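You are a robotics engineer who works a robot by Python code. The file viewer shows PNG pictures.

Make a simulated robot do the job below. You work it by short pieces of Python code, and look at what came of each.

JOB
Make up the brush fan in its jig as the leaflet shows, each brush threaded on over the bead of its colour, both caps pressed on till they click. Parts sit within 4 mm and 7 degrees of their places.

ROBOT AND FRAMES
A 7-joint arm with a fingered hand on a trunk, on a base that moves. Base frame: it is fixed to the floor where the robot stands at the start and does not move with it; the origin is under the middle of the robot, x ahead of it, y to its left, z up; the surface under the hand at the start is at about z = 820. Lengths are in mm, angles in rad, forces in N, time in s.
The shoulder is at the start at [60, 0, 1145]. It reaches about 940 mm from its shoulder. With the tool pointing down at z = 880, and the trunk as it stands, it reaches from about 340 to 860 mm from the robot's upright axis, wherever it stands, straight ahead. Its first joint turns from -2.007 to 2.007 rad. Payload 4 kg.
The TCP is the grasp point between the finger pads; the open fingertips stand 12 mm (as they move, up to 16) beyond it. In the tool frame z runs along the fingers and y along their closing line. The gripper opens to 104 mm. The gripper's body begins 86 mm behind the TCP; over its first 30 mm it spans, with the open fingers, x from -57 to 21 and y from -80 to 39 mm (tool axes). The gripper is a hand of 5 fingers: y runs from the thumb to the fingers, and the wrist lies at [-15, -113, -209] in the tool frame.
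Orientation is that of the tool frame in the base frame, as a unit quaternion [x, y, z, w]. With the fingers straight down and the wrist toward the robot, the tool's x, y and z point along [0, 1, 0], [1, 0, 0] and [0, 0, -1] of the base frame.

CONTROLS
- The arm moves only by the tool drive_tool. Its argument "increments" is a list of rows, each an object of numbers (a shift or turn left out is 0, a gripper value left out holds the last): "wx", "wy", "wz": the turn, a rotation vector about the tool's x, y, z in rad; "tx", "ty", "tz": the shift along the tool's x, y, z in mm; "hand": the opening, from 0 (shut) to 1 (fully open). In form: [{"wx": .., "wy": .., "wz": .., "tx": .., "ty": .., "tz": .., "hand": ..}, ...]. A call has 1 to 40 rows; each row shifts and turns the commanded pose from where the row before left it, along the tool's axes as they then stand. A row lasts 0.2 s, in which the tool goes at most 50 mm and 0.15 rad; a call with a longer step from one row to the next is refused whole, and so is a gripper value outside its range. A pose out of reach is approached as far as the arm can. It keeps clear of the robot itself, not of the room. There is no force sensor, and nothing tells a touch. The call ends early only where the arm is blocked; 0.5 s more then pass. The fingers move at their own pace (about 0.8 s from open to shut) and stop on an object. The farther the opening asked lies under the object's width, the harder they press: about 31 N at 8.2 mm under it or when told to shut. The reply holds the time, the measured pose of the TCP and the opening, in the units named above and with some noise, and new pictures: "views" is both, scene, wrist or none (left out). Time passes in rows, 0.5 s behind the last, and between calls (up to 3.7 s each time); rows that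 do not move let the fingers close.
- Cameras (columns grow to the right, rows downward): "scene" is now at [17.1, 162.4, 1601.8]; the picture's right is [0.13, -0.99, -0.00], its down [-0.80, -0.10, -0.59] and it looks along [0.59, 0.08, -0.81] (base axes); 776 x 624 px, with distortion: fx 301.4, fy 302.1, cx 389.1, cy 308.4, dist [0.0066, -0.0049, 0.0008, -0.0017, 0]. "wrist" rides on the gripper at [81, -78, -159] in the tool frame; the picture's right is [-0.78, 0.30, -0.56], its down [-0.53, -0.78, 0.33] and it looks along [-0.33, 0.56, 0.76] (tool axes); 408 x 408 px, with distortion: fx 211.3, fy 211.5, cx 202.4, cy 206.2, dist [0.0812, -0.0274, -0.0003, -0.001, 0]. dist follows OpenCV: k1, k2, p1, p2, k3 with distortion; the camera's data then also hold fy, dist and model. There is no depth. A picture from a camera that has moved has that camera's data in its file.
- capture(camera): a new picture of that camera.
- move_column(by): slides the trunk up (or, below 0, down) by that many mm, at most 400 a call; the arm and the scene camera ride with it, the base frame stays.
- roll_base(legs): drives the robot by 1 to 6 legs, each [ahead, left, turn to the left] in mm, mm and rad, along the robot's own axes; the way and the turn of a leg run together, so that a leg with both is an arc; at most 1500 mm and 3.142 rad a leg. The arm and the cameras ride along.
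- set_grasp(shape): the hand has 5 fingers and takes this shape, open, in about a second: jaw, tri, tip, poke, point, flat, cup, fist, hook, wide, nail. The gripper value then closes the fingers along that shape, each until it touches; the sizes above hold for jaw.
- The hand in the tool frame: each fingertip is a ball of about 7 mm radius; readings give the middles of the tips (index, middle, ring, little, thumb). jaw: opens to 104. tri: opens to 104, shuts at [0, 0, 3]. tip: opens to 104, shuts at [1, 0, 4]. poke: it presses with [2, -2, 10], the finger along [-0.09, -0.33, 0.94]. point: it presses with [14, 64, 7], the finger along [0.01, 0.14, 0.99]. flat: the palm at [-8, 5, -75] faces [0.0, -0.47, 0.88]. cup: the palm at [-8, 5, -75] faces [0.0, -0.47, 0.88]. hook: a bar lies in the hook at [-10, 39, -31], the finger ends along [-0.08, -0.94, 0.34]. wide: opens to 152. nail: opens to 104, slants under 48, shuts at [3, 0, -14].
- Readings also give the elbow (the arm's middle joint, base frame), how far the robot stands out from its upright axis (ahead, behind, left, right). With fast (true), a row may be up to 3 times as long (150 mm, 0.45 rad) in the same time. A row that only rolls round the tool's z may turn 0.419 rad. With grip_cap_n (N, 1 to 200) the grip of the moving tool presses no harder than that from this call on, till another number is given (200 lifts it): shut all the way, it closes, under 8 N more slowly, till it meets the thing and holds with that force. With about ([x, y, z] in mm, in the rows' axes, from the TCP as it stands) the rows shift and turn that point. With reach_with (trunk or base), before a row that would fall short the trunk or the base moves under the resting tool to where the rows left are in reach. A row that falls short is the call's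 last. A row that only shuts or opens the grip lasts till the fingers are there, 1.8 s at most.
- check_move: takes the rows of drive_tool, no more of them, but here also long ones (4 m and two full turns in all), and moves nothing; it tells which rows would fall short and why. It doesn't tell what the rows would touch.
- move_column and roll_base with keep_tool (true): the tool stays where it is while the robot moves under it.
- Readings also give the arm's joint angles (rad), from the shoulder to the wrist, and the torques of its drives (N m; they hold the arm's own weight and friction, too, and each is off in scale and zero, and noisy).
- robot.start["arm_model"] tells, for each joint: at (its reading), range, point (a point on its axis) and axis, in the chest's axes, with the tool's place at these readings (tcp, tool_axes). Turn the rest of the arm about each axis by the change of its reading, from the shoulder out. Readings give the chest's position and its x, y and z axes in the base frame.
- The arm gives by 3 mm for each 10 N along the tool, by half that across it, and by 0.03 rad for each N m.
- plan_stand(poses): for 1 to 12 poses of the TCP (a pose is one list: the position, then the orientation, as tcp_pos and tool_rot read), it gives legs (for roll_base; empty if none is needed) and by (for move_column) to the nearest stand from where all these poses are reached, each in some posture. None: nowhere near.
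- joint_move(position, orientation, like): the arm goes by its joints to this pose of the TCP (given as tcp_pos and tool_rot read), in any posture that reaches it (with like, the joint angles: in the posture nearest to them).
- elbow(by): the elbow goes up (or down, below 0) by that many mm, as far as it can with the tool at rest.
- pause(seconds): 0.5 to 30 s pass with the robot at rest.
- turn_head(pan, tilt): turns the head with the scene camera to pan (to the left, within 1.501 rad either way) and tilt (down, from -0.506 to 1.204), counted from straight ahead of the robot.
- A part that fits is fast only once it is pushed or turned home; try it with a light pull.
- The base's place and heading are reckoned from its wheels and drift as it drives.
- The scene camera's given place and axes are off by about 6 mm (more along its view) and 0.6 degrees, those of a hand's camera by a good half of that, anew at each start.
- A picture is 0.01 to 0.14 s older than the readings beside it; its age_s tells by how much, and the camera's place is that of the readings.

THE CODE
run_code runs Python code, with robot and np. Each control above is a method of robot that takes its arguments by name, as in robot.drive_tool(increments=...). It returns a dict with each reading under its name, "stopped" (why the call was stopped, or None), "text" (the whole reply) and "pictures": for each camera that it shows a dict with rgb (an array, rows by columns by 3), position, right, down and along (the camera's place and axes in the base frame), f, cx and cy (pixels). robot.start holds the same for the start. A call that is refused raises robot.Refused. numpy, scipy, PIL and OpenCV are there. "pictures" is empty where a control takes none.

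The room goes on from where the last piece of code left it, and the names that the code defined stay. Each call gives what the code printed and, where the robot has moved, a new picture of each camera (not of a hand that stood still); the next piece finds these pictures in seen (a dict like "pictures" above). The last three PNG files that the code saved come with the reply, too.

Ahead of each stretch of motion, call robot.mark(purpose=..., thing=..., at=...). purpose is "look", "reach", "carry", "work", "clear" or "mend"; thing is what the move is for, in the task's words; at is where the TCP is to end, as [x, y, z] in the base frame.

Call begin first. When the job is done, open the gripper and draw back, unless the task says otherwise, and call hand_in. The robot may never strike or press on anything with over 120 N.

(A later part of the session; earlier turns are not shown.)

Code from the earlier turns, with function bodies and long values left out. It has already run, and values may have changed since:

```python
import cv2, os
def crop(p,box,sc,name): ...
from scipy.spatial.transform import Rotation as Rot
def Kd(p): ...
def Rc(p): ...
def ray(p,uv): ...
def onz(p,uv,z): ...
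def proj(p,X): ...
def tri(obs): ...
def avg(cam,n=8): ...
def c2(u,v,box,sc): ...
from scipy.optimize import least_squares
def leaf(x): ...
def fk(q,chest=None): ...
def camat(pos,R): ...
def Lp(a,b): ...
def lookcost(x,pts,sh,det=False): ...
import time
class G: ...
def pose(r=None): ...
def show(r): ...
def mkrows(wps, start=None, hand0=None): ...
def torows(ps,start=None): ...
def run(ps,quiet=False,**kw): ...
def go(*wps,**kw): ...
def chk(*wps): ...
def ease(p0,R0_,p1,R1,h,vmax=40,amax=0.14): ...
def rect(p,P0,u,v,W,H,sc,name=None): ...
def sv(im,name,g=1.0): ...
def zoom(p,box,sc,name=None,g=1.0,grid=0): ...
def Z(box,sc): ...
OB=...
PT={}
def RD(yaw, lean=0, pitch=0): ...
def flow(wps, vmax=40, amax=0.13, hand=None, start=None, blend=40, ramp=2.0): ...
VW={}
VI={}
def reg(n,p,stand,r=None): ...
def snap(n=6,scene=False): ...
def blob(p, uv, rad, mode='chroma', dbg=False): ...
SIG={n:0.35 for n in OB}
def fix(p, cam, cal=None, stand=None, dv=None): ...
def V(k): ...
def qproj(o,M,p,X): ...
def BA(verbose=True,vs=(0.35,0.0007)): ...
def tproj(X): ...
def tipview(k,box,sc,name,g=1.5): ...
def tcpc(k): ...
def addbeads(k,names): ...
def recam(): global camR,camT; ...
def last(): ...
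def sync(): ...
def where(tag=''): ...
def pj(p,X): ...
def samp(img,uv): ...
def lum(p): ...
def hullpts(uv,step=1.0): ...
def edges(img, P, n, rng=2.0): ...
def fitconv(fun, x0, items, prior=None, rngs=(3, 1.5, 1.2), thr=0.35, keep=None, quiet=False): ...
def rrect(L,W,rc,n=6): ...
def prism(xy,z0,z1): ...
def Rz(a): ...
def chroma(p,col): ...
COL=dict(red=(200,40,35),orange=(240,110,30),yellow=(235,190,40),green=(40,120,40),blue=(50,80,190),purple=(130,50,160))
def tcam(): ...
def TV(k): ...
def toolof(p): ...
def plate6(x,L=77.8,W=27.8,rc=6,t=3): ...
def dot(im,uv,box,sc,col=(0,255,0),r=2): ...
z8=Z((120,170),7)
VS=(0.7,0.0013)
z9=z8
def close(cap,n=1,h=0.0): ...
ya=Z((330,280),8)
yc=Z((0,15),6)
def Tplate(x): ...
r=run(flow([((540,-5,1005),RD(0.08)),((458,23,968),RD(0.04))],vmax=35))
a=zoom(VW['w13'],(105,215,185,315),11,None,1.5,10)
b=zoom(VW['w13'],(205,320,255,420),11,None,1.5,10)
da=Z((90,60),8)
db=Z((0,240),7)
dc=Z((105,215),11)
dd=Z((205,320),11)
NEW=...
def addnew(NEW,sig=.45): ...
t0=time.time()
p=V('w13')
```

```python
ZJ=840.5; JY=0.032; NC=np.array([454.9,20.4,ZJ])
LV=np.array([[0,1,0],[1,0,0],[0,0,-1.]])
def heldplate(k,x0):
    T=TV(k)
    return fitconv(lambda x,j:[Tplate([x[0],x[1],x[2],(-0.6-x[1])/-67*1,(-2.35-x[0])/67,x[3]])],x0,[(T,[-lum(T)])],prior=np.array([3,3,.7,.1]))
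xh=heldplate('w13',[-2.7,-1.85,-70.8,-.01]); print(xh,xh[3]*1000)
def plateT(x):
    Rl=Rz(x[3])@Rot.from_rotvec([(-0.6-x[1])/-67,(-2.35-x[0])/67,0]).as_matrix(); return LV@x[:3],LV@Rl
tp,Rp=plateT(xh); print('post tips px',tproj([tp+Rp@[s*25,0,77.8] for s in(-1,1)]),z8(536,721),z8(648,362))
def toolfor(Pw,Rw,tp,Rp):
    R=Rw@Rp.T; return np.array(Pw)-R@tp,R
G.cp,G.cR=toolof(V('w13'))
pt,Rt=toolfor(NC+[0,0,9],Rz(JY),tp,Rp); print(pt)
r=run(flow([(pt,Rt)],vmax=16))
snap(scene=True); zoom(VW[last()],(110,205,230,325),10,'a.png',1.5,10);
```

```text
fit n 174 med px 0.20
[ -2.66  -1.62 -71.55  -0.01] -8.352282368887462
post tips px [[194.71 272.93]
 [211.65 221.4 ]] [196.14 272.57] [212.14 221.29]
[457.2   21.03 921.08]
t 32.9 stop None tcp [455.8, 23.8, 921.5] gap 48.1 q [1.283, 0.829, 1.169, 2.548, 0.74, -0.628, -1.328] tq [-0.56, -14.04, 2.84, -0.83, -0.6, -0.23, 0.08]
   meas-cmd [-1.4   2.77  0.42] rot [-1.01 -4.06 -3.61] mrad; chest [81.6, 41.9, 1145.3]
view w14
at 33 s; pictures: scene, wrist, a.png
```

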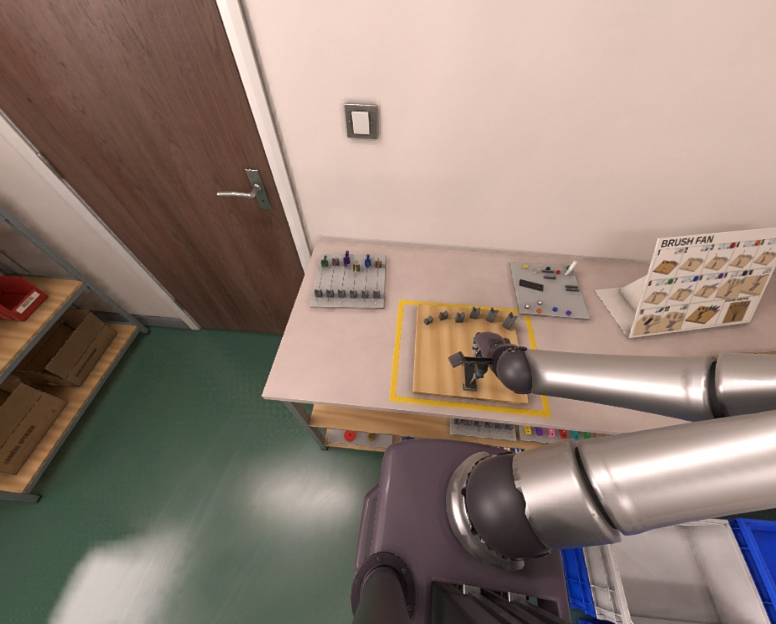

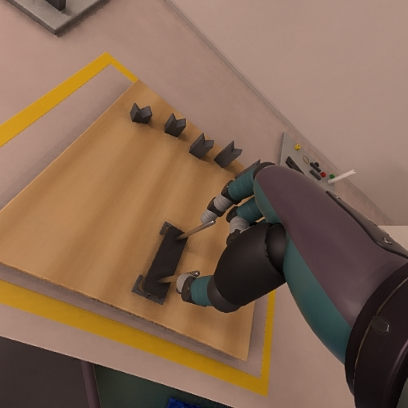

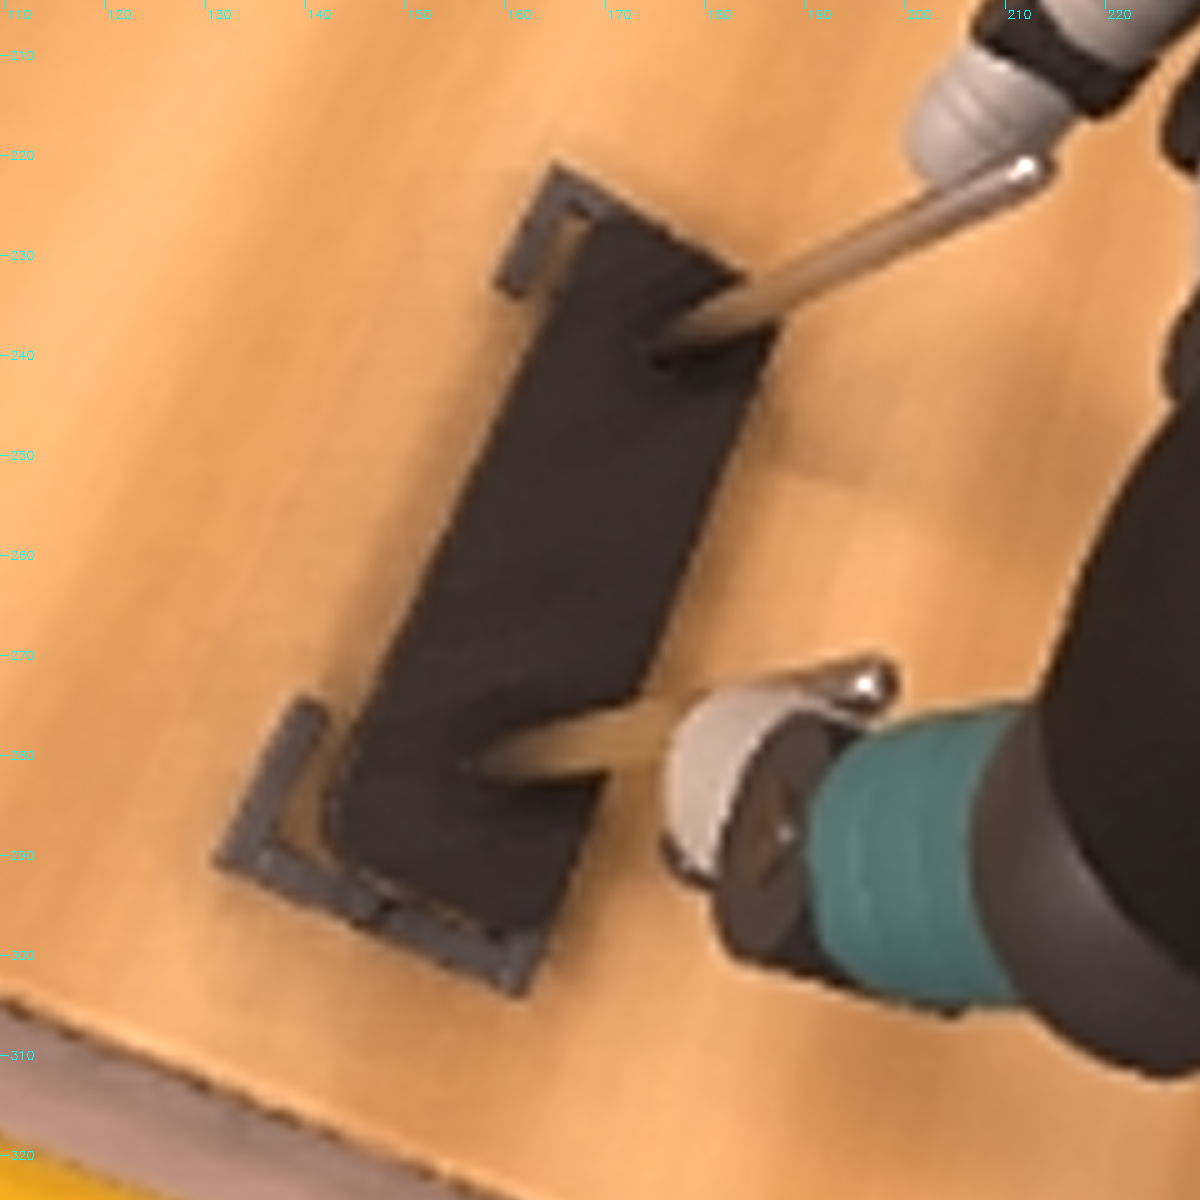

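```python
def track(n,kr,k,rad=5,search=4):
    # find feature n of view kr in view k, by a patch warped over the level plane through it
    pr,p=V(kr),V(k); X=onz(pr,OB[n][kr],PT[n][2]); uv=pj(p,X)[0]
    if uv.min()<rad+search or uv[0]>p['rgb'].shape[1]-rad-search or uv[1]>p['rgb'].shape[0]-rad-search: return None,0
    sc=4; g=np.arange(-rad*sc,rad*sc+1)/sc; a,b=np.meshgrid(g,g)
    q=pj(pr,onz(p,np.c_[a.ravel(),b.ravel()]+uv,PT[n][2])).reshape(a.shape+(2,)).astype(np.float32)
    T=cv2.remap(pr['rgbf'].astype(np.float32),q[...,0],q[...,1],cv2.INTER_CUBIC)
    g2=np.arange(-(rad+search)*sc,(rad+search)*sc+1)/sc; a,b=np.meshgrid(g2,g2)
    I=cv2.remap(p['rgbf'].astype(np.float32),(a+uv[0]).astype(np.float32),(b+uv[1]).astype(np.float32),cv2.INTER_CUBIC)
    m=cv2.matchTemplate(I,T,cv2.TM_CCOEFF_NORMED); i,j=np.unravel_index(m.argmax(),m.shape)
    if not(0<i<m.shape[0]-1 and 0<j<m.shape[1]-1): return None,0
    dj=.5*(m[i,j-1]-m[i,j+1])/(m[i,j-1]-2*m[i,j]+m[i,j+1]); di=.5*(m[i-1,j]-m[i+1,j])/(m[i-1,j]-2*m[i,j]+m[i+1,j])
    return uv+np.array([j+dj,i+di])/sc-search,m[i,j]
def autotrack(k,names=None,thr=.9,maxang=.5,verbose=True):
    p=V(k); out=[]
    for n in (names or list(OB)):
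        if n in COL or n.startswith('old') or n not in PT: continue
        refs=[kr for kr in OB[n] if kr[0]==k[0] and kr!=k and (n,kr) not in AUTO]
        if not refs: continue
        d=PT[n]-p['position']; 
        if d@p['along']<30: continue
        def ang(kr): e=PT[n]-V(kr)['position']; return np.arccos(np.clip(d@e/np.linalg.norm(d)/np.linalg.norm(e),-1,1))+.3*abs(np.log(np.linalg.norm(d)/np.linalg.norm(e)))
        kr=min(refs,key=ang)
        if ang(kr)>maxang: continue
        uv,s=track(n,kr,k)
        if s>thr: OB[n][k]=uv; AUTO.add((n,k)); out.append((n,round(float(s),2),(uv-pj(p,PT[n])[0]).round(1)))
    if verbose: print(k,out)
AUTO=set()
for n in ['nFL','nNL','nNR']: OB.pop(n)
autotrack('w14'); addbeads('w14',['yellow','red'])
BA(False,vs=VS)
def nestbox(x): return prism(rrect(x[3],x[4],.01,2),ZJ,ZJ+x[5])@Rz(x[2]).T+[x[0],x[1],0]
def keepn(j,s,e):
    p=V(['w13','w14'][j]); X=(onz(p,e,ZJ+1)-NC)@Rz(JY); ok=np.abs(X[:,0])>31
    return ok&((X[:,1]>3)|(X[:,0]<-39)) if j==1 else ok&((X[:,1]>3)|(X[:,0]<-35))
xn=fitconv(lambda x,j:[nestbox(x)],[NC[0],NC[1],JY,85,36,2.5],[(V(k),[-lum(VW[k])]) for k in ['w13','w14']],prior=np.array([5,5,.05,5,5,.7]),keep=keepn); print(xn,xn[2])
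p=V('w14'); pt,Rt=toolof(p); print(pt, 'plate at',pt+Rt@tp, Rot.from_matrix(Rt@Rp).as_rotvec()*1e3)
box=(110,205,230,325); im=zoom(p,box,10,None,1.5); dot(im,pj(p,nestbox(xn)),box,10); dot(im,G.E[1][2],box,10,(0,0,255),1); dot(im,tproj(prism(rrect(77.8,27.8,6),0,3)@Rp.T+tp),box,10,(255,0,0)); sv(im,'a.png')
```

```text
w14 [('tFLo', 1.0, array([ 0. , -0.5])), ('tFLi', 0.99, array([ 0.2, -0.4])), ('jigFL', 0.95, array([-1.5,  0.5])), ('jigNR', 0.92, array([-1.4, -1.1])), ('tNRi', 0.98, array([-1. , -2.1])), ('tNRo', 0.99, array([-1.4, -1.4])), ('r3fL', 0.99, array([-0.3, -0.6])), ('r3fR', 0.99, array([-0.4, -0.5])), ('r3tRn', 0.93, array([-1.4,  0.5])), ('r4fL', 0.98, array([-0.1, -0.9])), ('r4fR', 0.99, array([-0.6, -0.2])), ('r4tRf', 0.99, array([-0.7, -0.4])), ('r4tLf', 0.99, array([-0.7, -0.5])), ('r5tLf', 0.96, array([-0.6,  0. ]))]
yellow [-0.34 -0.35]; red [-0.21 -0.37]; 
w [ 0.25  1.31  3.38 -2.08  1.15  6.68] sd [0.43 0.5  1.05 1.48 1.54 1.88]
s [ 5.86 -2.28 -8.52 -6.6   6.16 -4.09] {0: array([ 0.71, -1.41,  1.71]), 1: array([0., 0., 0.]), 2: array([-0.28, -1.79, -1.58])}
s0 rms 0.04 dv [ 0.04 -0.14  0.   -0.35  0.13 -0.35] []
s1 rms 0.26 dv [ 0.01 -0.17  0.08 -0.31 -0.   -0.04] []
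s13 rms 0.07 dv [-0.03  0.21 -0.02  0.46  0.01  0.39] []
w0 rms 0.27 dv [-0.03  0.11  0.05 -0.04 -0.11  0.38] [('r3tRn', array([-0.4,  1.6]))]
w1 rms 0.19 dv [ 0.29 -0.22  0.24 -0.02  0.12 -1.36] []
w11 rms 0.19 dv [-0.33  0.31  0.11  0.19  0.3  -0.04] []
w12 rms 0.08 dv [ 0.07 -0.49 -0.55  0.    0.07  0.53] []
w13 rms 0.15 dv [ 0.25  0.61 -0.91  0.83  0.28 -0.  ] []
w14 rms 0.17 dv [-0.3  -0.35  0.5  -0.26  0.68 -0.36] []
w2 rms 0.17 dv [-0.07  0.01  0.16  0.39 -0.18 -0.33] []
w4 rms 0.14 dv [-0.65 -0.14 -0.26 -0.37  0.95 -0.13] []
w5 rms 0.15 dv [-0.27  0.18  0.43 -0.12 -0.48  1.94] []
w6 rms 0.10 dv [ 0.58  0.6   0.8   0.43 -0.94 -0.49] []
w7 rms 0.12 dv [ 0.24  0.48  0.47  0.47 -0.41 -0.24] []
w8 rms 0.13 dv [-0.14 -0.09 -0.79 -0.08  0.13 -0.76] []
w9 rms 0.13 dv [ 0.33 -1.03 -0.46 -0.67 -0.7   0.89] []
fit n 144 med px 0.17
[455.96  20.85   0.04  86.29  36.12   2.61] 0.04452008243498933
[456.93  21.2  920.85] plate at [454.9   20.32 849.27] [-3.77 -3.71 26.81]
at 33 s; pictures: a.png
```

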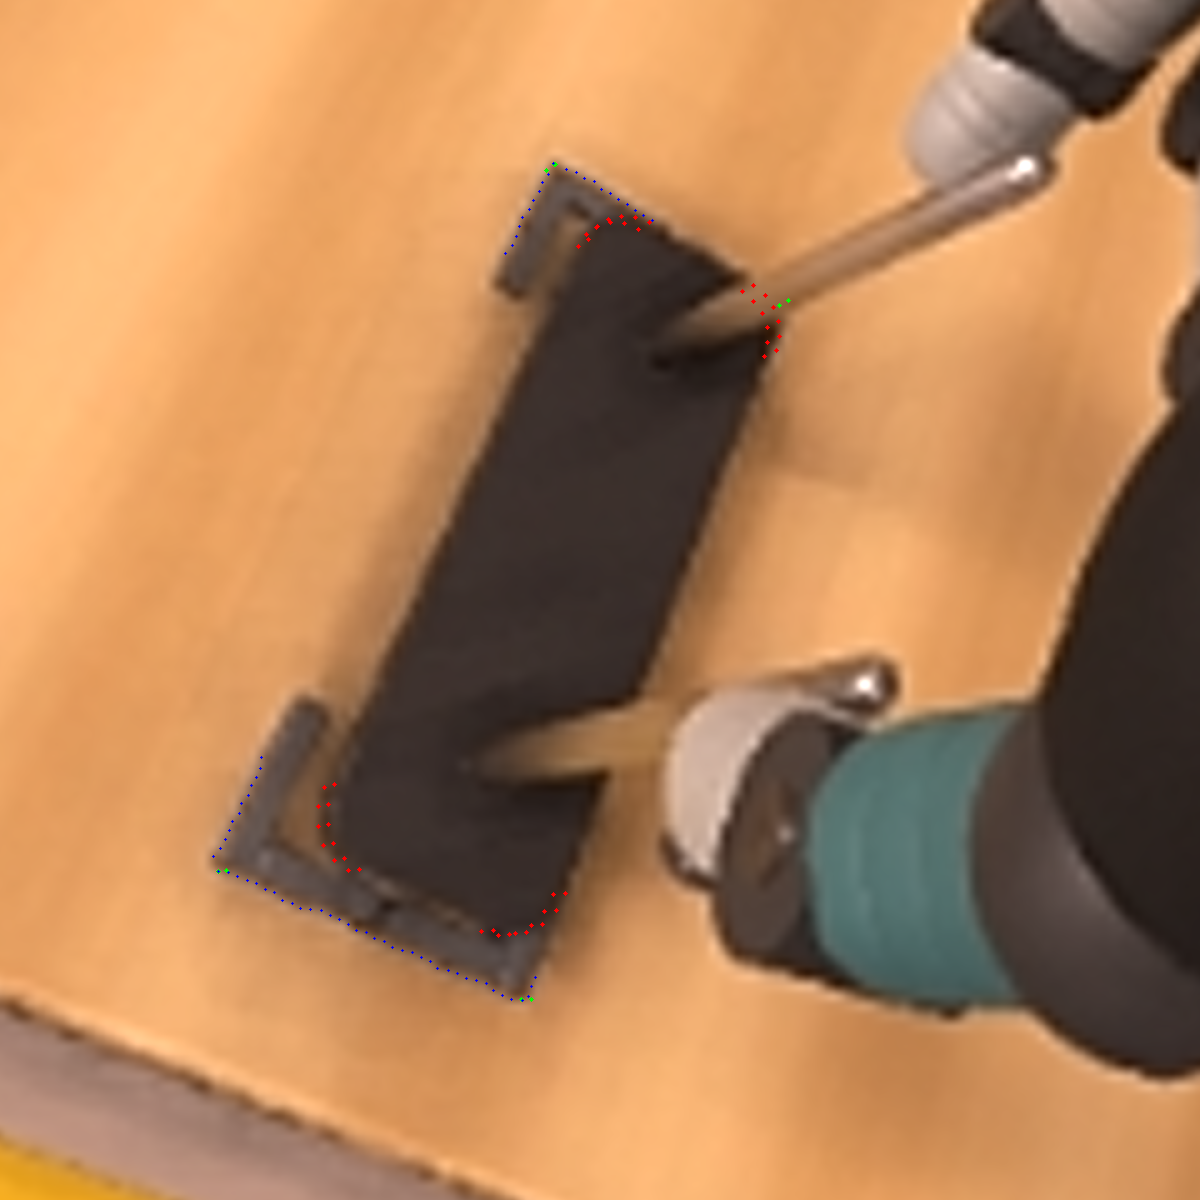

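```python
JY=0.041; NC=np.array([xn[0],xn[1],ZJ])
G.cp,G.cR=toolof(V('w14'))
p1,R1=toolfor(NC+[0,0,5],Rz(JY),tp,Rp); p2,_=toolfor(NC+[0,0,-0.6],Rz(JY),tp,Rp)
r=go((p1,R1,None,2.5),(p2,R1,None,2.0))
snap(); autotrack(last(),verbose=False); BA(False,vs=VS)
xh2=heldplate(last(),xh); print(xh2)
p=V(last()); pt,Rt=toolof(p); print(pt, 'plate at',pt+Rt@tp, Rot.from_matrix(Rt@Rp).as_rotvec()*1e3)
box=(110,205,230,325); im=zoom(p,box,10,None,1.7); sv(im,'a.png')
```

```text
t 34.5 stop None tcp [458.3, 24.4, 913.5] gap 48.0 q [1.269, 0.873, 1.133, 2.538, 0.695, -0.635, -1.335] tq [-0.85, -14.04, 2.65, -0.83, -0.31, -0.03, 0.1]
   meas-cmd [0.05 2.91 2.02] rot [ 3.19 -2.67  2.99] mrad; chest [81.2, 41.8, 1145.3]
view w15
w [ 0.23  1.34  3.42 -1.98  1.2   6.33] sd [0.42 0.5  1.04 1.47 1.48 1.78]
s [ 5.74 -2.14 -8.64 -6.72  6.24 -4.54] {0: array([ 0.68, -1.46,  1.68]), 1: array([0., 0., 0.]), 2: array([-0.25, -1.68, -1.62])}
s0 rms 0.04 dv [ 0.04 -0.13 -0.   -0.31  0.12 -0.32] []
s1 rms 0.26 dv [ 0.01 -0.17  0.08 -0.33 -0.03 -0.03] []
s13 rms 0.07 dv [-0.04  0.2  -0.02  0.43  0.04  0.35] []
w0 rms 0.29 dv [-0.03  0.1   0.06 -0.02 -0.13  0.37] [('r3tRn', array([-0.4,  1.8])), ('r4fL', array([ 0.4, -1. ]))]
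w1 rms 0.19 dv [ 0.29 -0.25  0.26 -0.07  0.08 -1.41] []
w11 rms 0.19 dv [-0.35  0.31  0.11  0.2   0.31 -0.03] []
w12 rms 0.09 dv [-0.   -0.55 -0.59 -0.01  0.13  0.57] []
w13 rms 0.15 dv [ 0.1   0.57 -0.91  0.85  0.38 -0.05] []
w14 rms 0.13 dv [-0.48 -0.4   0.51 -0.16  0.74 -0.42] []
w15 rms 0.14 dv [ 0.4   0.14  0.02 -0.14 -0.19  0.17] []
w2 rms 0.17 dv [-0.07  0.01  0.18  0.41 -0.2  -0.36] []
w4 rms 0.14 dv [-0.66 -0.13 -0.26 -0.35  0.95 -0.13] []
w5 rms 0.15 dv [-0.27  0.18  0.43 -0.11 -0.48  1.95] []
w6 rms 0.10 dv [ 0.58  0.6   0.79  0.43 -0.94 -0.49] []
w7 rms 0.12 dv [ 0.24  0.48  0.46  0.48 -0.41 -0.24] []
w8 rms 0.13 dv [-0.14 -0.08 -0.8  -0.08  0.14 -0.77] []
w9 rms 0.13 dv [ 0.33 -1.03 -0.47 -0.67 -0.68  0.88] []
fit n 133 med px 0.18
[ -1.92  -0.85 -70.34  -0.  ]
[458.09  21.24 912.69] plate at [456.02  20.82 841.1 ] [ 3.18 -3.23 42.93]
at 35 s; pictures: scene, wrist, a.png
```

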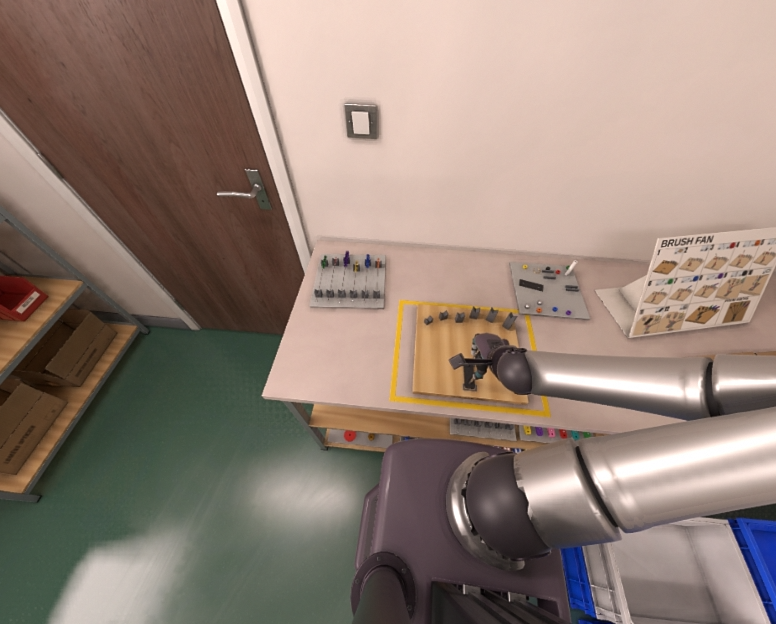

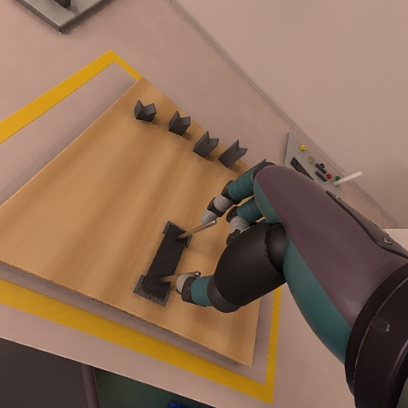

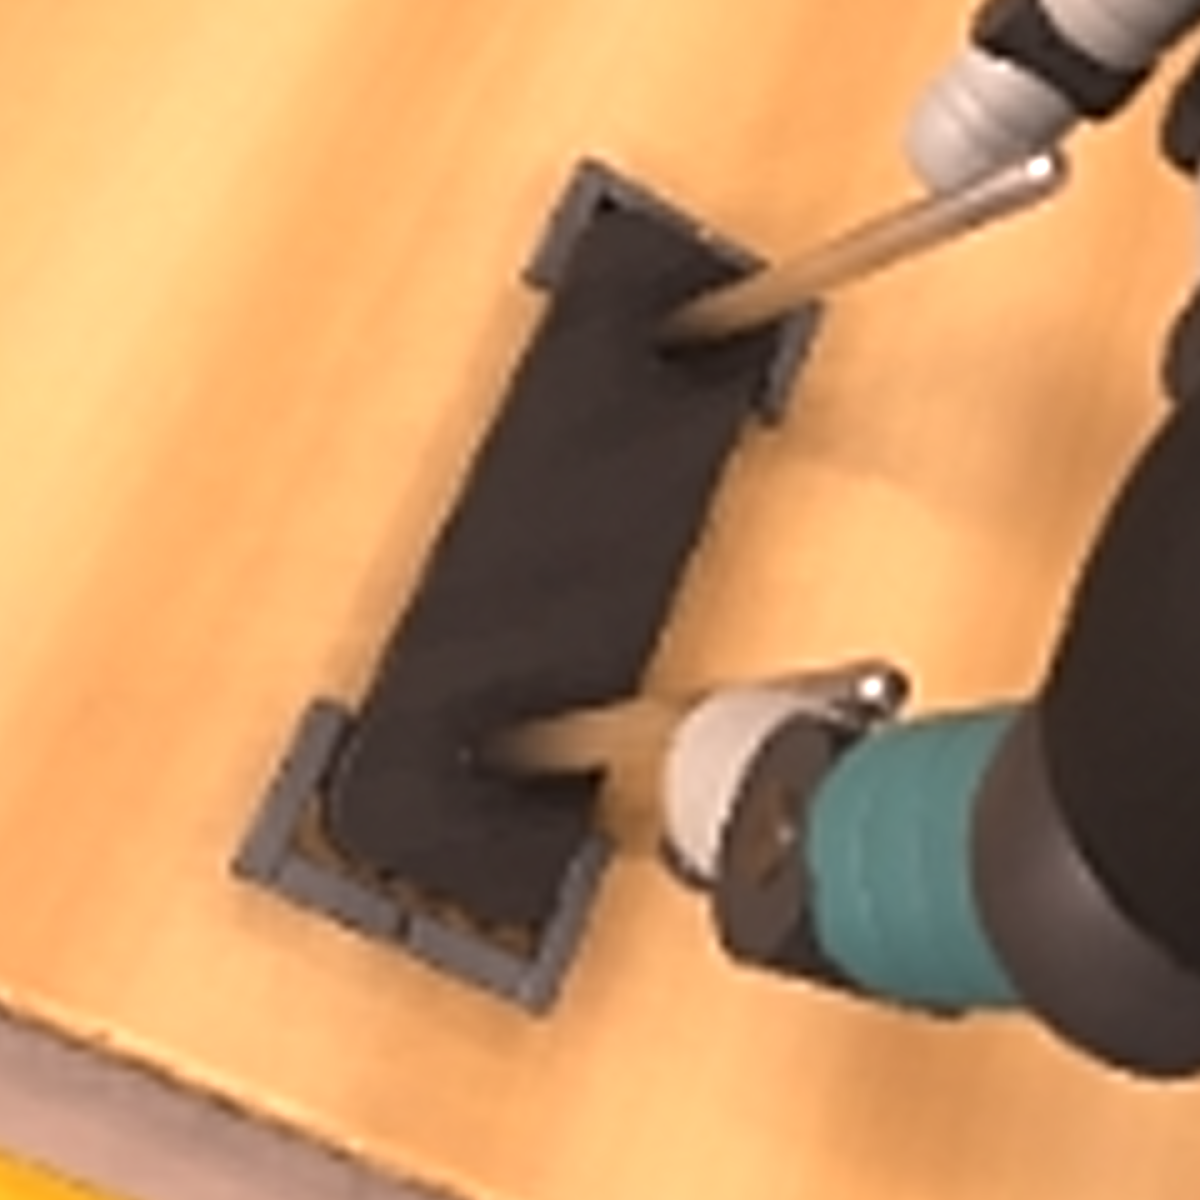

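```python
e5=Z((110,205),10)
def fullplate(k,tips,x0,keep=None):
    p=V(k); x=np.array(x0,float); L=-lum(p)
    for rg in (2,1.2,1.0):
        P,n=hullpts(pj(p,plate6(x))); e,g=edges(L,P,n,rg); ok=g>.45*np.percentile(g,80)
        if keep: ok&=keep(e)
        e,n=e[ok],n[ok]
        def f(x):
            R=Rot.from_rotvec([x[3],x[4],0]).as_matrix(); R=Rz(x[5])@R
            return np.r_[((e*n).sum(1)-(n@pj(p,plate6(x)).T).max(1))/.4,(pj(p,[x[:3]+R@[s*25,0,77.5] for s in(-1,1)])-tips).ravel()/.12]
        r=least_squares(f,x,loss='soft_l1',x_scale='jac'); x=r.x
    return x,r.fun[-4:]*.12,e
for k,t in [('w14',[e5(872,682),e5(1030,168)]),('w15',[e5(877,685),e5(1044,166)])]:
    x,rs,e=fullplate(k,np.array(t),[456,20.8,849 if k=='w14' else 841,0,0,.04]); print(k,x[:3],x[3:]*1e3,rs)
sv(np.hstack([rect(V(k),np.array([505,45,ZJ+2.6]),np.array([0,-1.,0]),np.array([-1.,0,0]),50,100,11)*2.2 for k in ['w15']]),'a.png')
print(VI['w14']['r']['fingertips'],VI['w15']['r']['fingertips'])
```

```text
w14 [455.1   20.72 849.71] [16.2   1.14 38.81] [-0.05  0.07  0.09 -0.1 ]
w15 [456.7   22.07 843.63] [ 32.69 -10.87  44.87] [-0.04  0.02  0.09 -0.07]
[[-0.8, 30.3, 4.0], [-8.5, -2.3, -59.4], [-25.0, -4.9, -64.1], [-36.7, -5.8, -70.8], [0.2, -35.0, 3.1]] [[0.5, 28.9, 4.1], [-8.5, -2.3, -59.4], [-25.0, -4.9, -64.1], [-36.7, -5.8, -70.8], [0.2, -35.0, 3.1]]
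at 35 s; pictures: a.png
```

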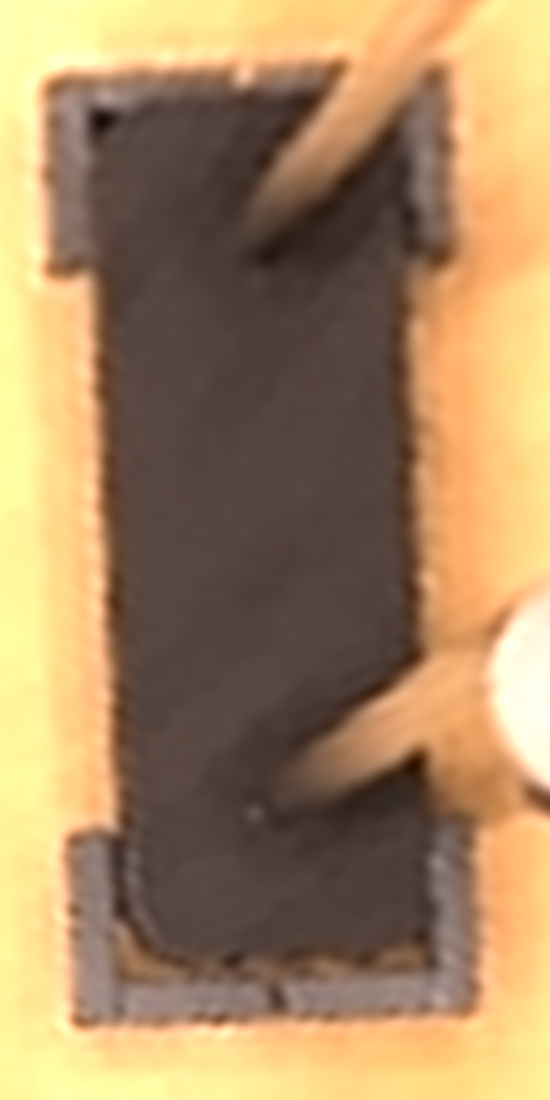

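```python
G.cp,G.cR=toolof(V('w15')); p0=G.cp.copy()
r=go((p0+[-1.2,-0.9,0],None,None,2),(p0+[-1.2,-0.9,-2.0],None,None,1.2)); print(r['fingertips'])
snap(); autotrack(last(),verbose=False)
import io,contextlib
def qBA():
    with contextlib.redirect_stdout(io.StringIO()): BA(False,vs=VS)
qBA(); p=V(last()); print(toolof(p)[0])
a=zoom(p,box,10,None,1.7); b=rect(p,np.array([505,45,ZJ+2.6]),np.array([0,-1.,0]),np.array([-1.,0,0]),50,100,12)*2.2; sv(np.hstack([a,b]),'a.png')
```

```text
t 35.3 stop None tcp [456.2, 23.6, 911.9] gap 48.0 q [1.272, 0.88, 1.129, 2.541, 0.682, -0.641, -1.332] tq [-0.97, -13.53, 2.4, -0.33, -0.35, 0.05, 0.09]
   meas-cmd [-0.69  3.26  1.21] rot [-0.06  0.49  1.06] mrad; chest [81.2, 41.8, 1145.3]
[[0.5, 28.9, 4.1], [-8.5, -2.3, -59.4], [-25.0, -4.9, -64.1], [-36.7, -5.8, -70.8], [0.2, -35.0, 3.1]]
view w16
[456.82  21.37 911.74]
at 35 s; pictures: scene, wrist, a.png
```

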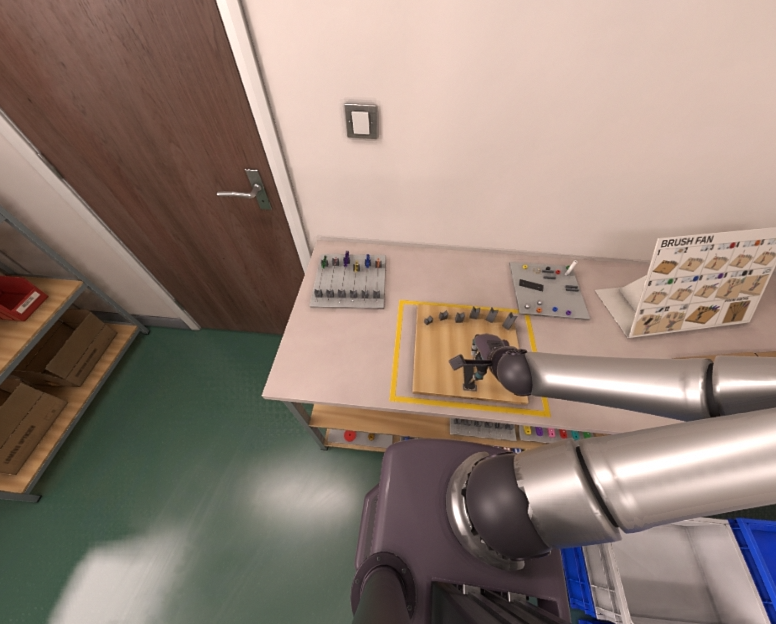

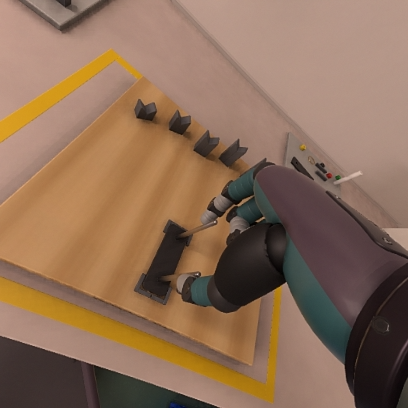

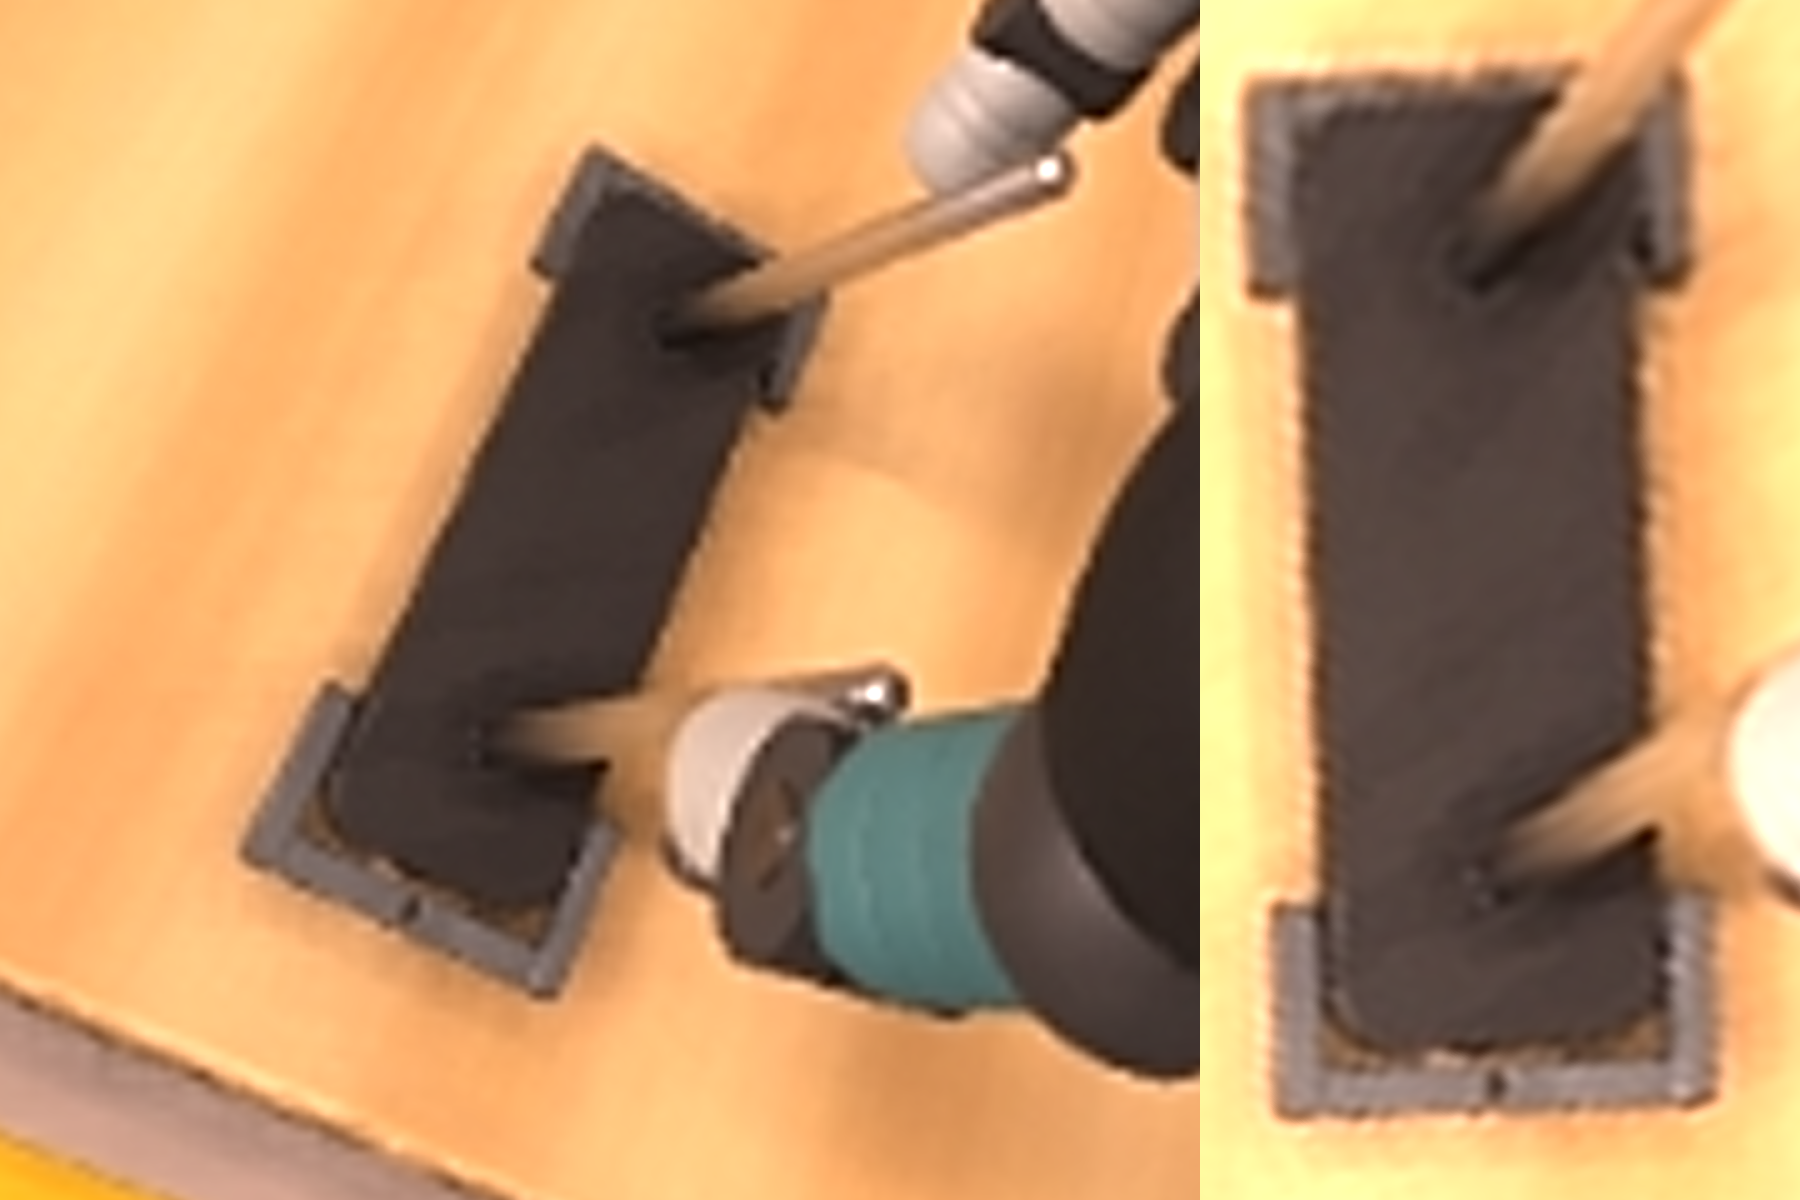

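```python
for k,t,x0 in [('w8',[z8(422,717),z8(538,389)],[797.2,-303.5,830.3,0,0,.44]),('w9',[z9(534,709),z9(652,347)],[797.2,-303.5,830.3,0,0,.44]),('w14',[e5(872,682),e5(1030,168)],[456,20.8,849,0,0,.04]),('w15',[e5(877,685),e5(1044,166)],[456,20.8,842,0,0,.04]),('w16',[e5(878,690),e5(1052,170)],[456,20.8,842,0,0,.04])]:
    kp=(lambda e,k=k:np.abs(((onz(V(k),e,ZJ+2)-NC)@Rz(JY))[:,0])<26) if k in('w15','w16') else None
    x,rs,e=fullplate(k,np.array(t),x0); print(k,x[:3],x[3:]*1e3,rs, onz(V(k),t,(830.3 if k in('w8','w9') else ZJ)+77.5).ravel())
print([NC+Rz(JY)@[s*25,0,0] for s in(-1,1)])
s=avg('scene'); zoom(s,(440,330,510,400),14,'a.png',1.3);
```

```text
w8 [ 796.97 -303.22  830.76] [ -2.25   4.18 437.8 ] [ 0.04 -0.03 -0.05  0.04] [ 774.76 -313.68  907.8   820.17 -292.39  907.8 ]
w9 [ 797.03 -303.21  830.63] [ -3.13   4.21 438.69] [ 0.07 -0.06 -0.4   0.35] [ 774.75 -313.61  907.8   820.69 -292.29  907.8 ]
w14 [455.24  20.81 849.5 ] [17.09  1.43 39.11] [-0.04  0.04  0.04 -0.03] [433.8   13.79 918.   486.61  15.95 918.  ]
w15 [456.91  22.29 843.7 ] [ 33.43 -12.72  46.49] [-0.02  0.02  0.08 -0.11] [432.16  17.05 918.   483.33  19.13 918.  ]
w16 [456.59  22.7  843.94] [ 36.15 -35.21  53.23] [ 0.09  0.28 -0.08 -0.63] [430.14  17.34 918.   481.47  18.65 918.  ]
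[array([430.98,  19.82, 840.5 ]), array([480.93,  21.87, 840.5 ])]
at 35 s; pictures: a.png
```

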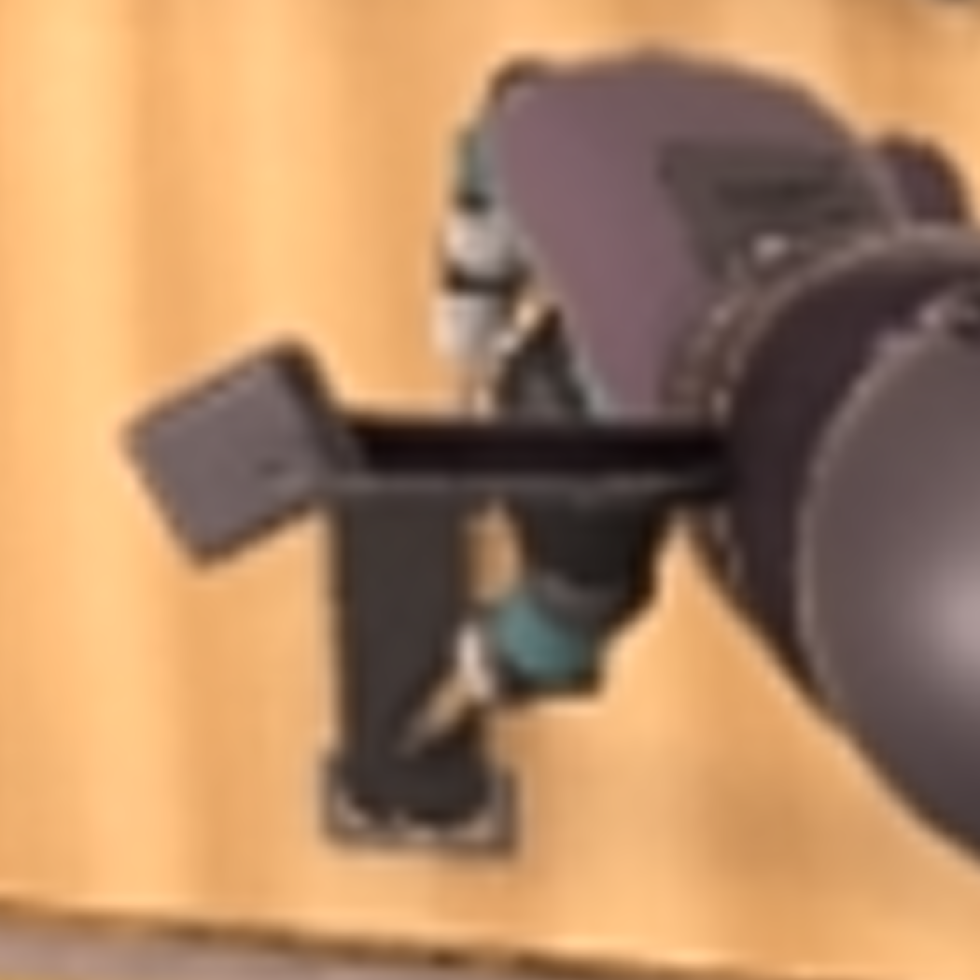

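```python
def inhand(k,x):
    pt,Rt=toolof(V(k)); R=Rz(x[5])@Rot.from_rotvec([x[3]+.002,x[4]-.004,0]).as_matrix(); return Rt.T@(x[:3]-pt),Rt.T@R
tp,Rp=inhand('w16',x); print(tp)
G.cp,G.cR=toolof(V('w16')); p0=G.cp.copy()
robot.mark(purpose='mend',thing='post plate',at=[456,21,911])
p1,R1=toolfor(NC+[0,-.2,5],Rz(JY),tp,Rp); print(p1)
r=go((p0+[0,0,3.5],None,None,2),(p1,R1,None,2,.02)); print(r['fingertips'])
snap(); autotrack(last(),verbose=False); qBA(); p=V(last()); print(toolof(p)[0])
a=zoom(p,box,10,None,1.7); b=rect(p,np.array([505,45,ZJ+2.6]),np.array([0,-1.,0]),np.array([-1.,0,0]),50,100,12)*2.2; sv(np.hstack([a,b]),'a.png')
```

```text
[ 0.13 -0.81 67.81]
[458.73  22.01 913.25]
t 36.9 stop None tcp [458.8, 26.1, 911.1] gap 36.5 q [1.194, 0.833, 1.129, 2.52, 0.812, -0.661, -1.361] tq [-0.45, -15.78, 2.77, -1.23, -0.41, -0.08, -0.05]
   meas-cmd [ 0.07  4.09 -2.15] rot [ 2.36  6.15 -4.64] mrad; chest [81.6, 43.0, 1145.4]
[[0.9, 17.9, 2.3], [-8.5, -2.3, -59.4], [-25.0, -4.9, -64.1], [-36.7, -5.8, -70.8], [-0.1, -24.2, 1.8]]
view w17
[459.34  23.19 910.9 ]
at 37 s; pictures: scene, wrist, a.png
```

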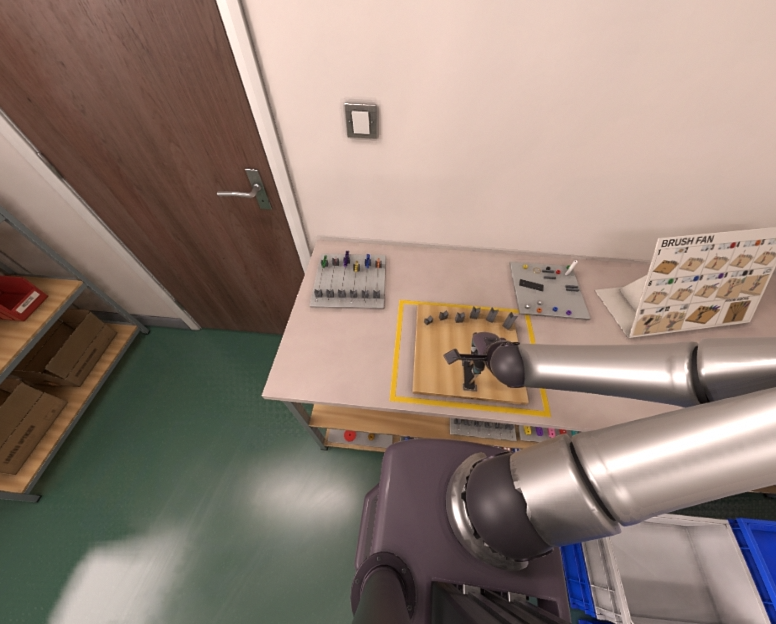

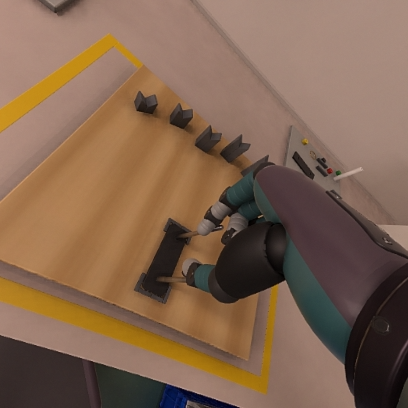

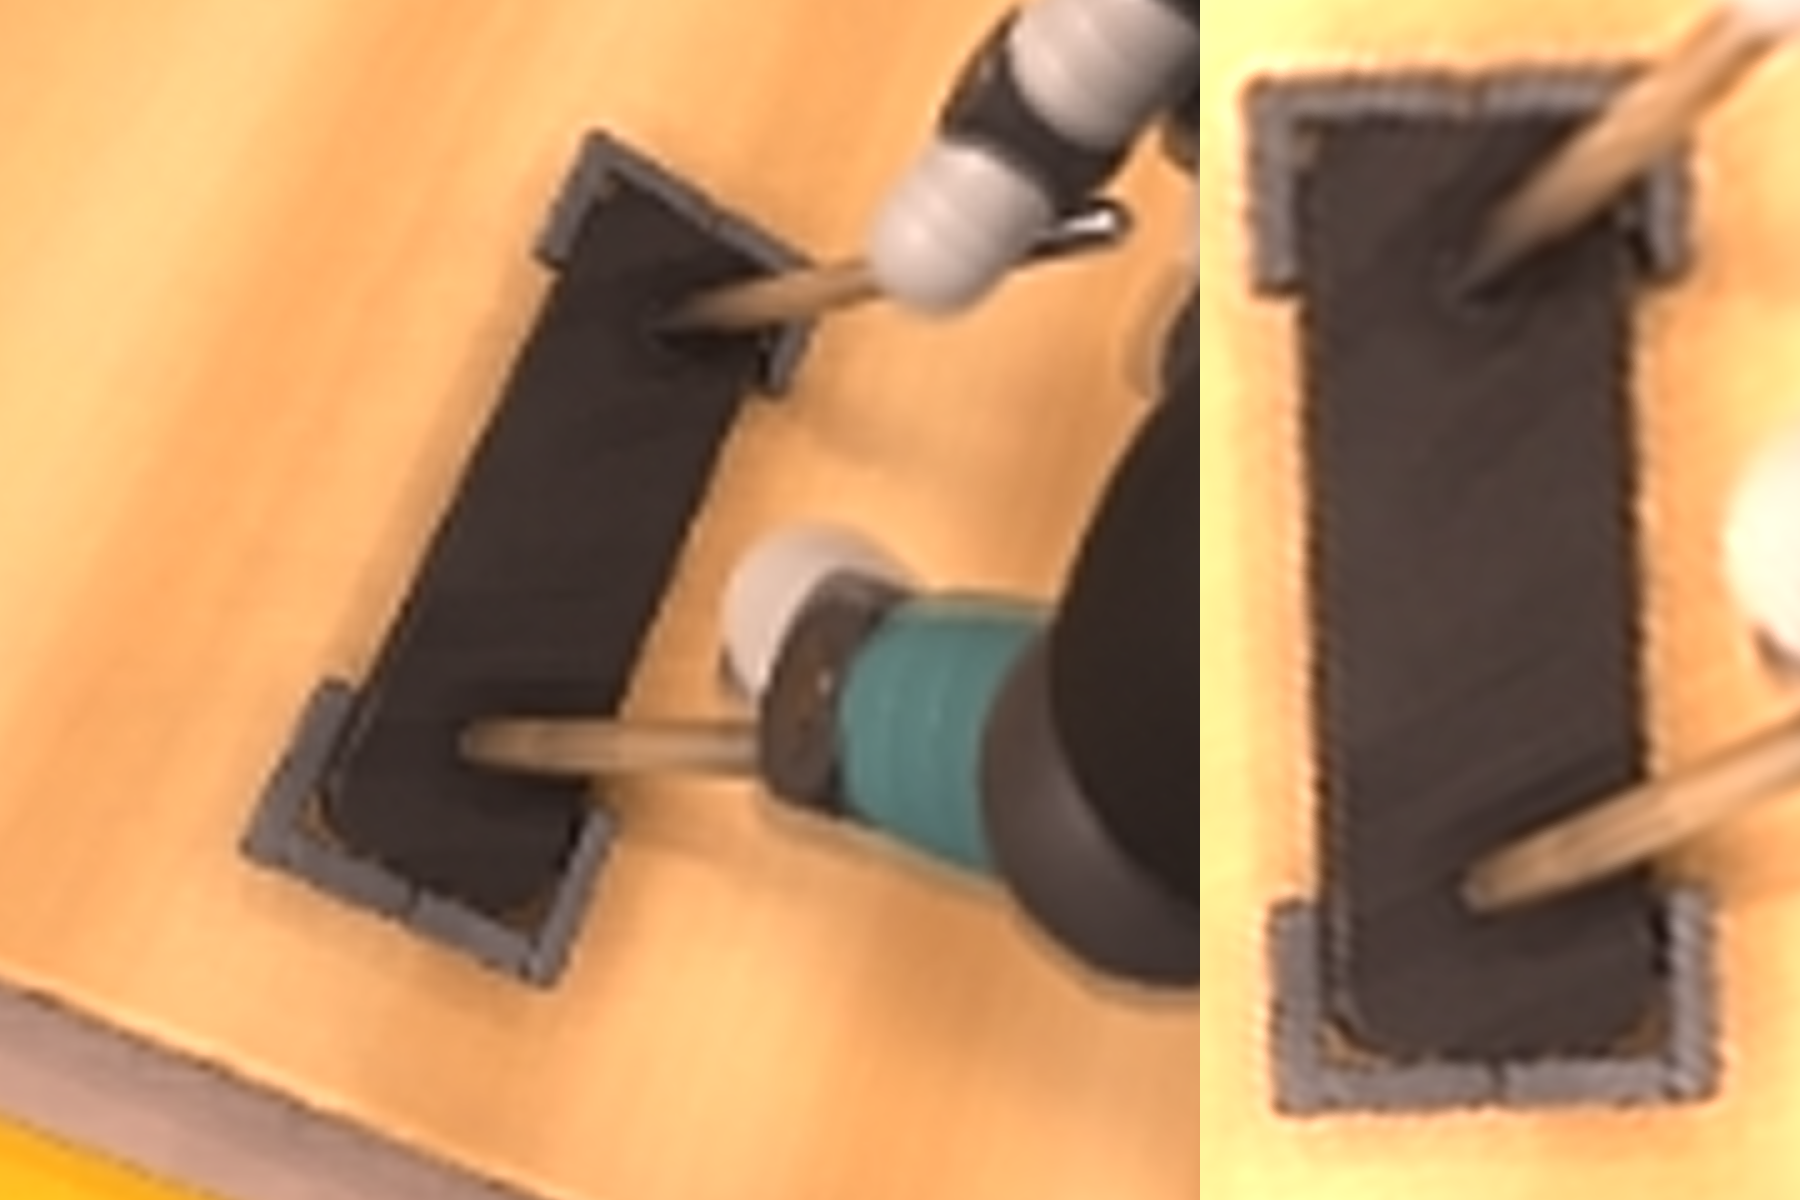

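```python
print(onz(V('w17'),e5(1110,220),917))
G.cp,G.cR=toolof(V('w17')); p0=G.cp.copy()
robot.mark(purpose='clear',thing='post plate',at=(p0+[0,16,4]).round().tolist())
r=go((p0+[0,1,0],None,0.27,1),(p0+[0,16,4],None,0.27,2.5)); print(r['fingertips'])
snap(); autotrack(last(),verbose=False); qBA(); p=V(last()); print(toolof(p)[0])
a=zoom(p,(120,205,240,325),10,None,1.7); b=rect(p,np.array([505,45,ZJ+2.6]),np.array([0,-1.,0]),np.array([-1.,0,0]),50,100,12)*2.2
dot(a,pj(p,[NC+Rz(JY)@[s*25,0,z] for s in(-1,1) for z in np.linspace(3,77.5,8)]),(120,205),10); sv(np.hstack([a,b]),'a.png')
```

```text
[482.95  12.98 917.  ]
t 39.6 stop None tcp [457.4, 40.4, 913.9] gap 26.7 q [1.136, 0.826, 1.147, 2.525, 0.846, -0.698, -1.328] tq [-0.53, -15.5, 3.06, -1.0, -0.43, -0.28, 0.08]
   meas-cmd [-1.94  1.21 -1.  ] rot [0.45 2.09 0.66] mrad; chest [81.6, 43.1, 1145.4]
[[-0.2, 21.2, 3.3], [-7.5, -4.4, -46.9], [-25.4, -6.4, -55.1], [-36.4, -7.7, -62.4], [0.6, -21.8, 2.4]]
view w18
[459.15  38.66 913.91]
at 40 s; pictures: scene, wrist, a.png
```

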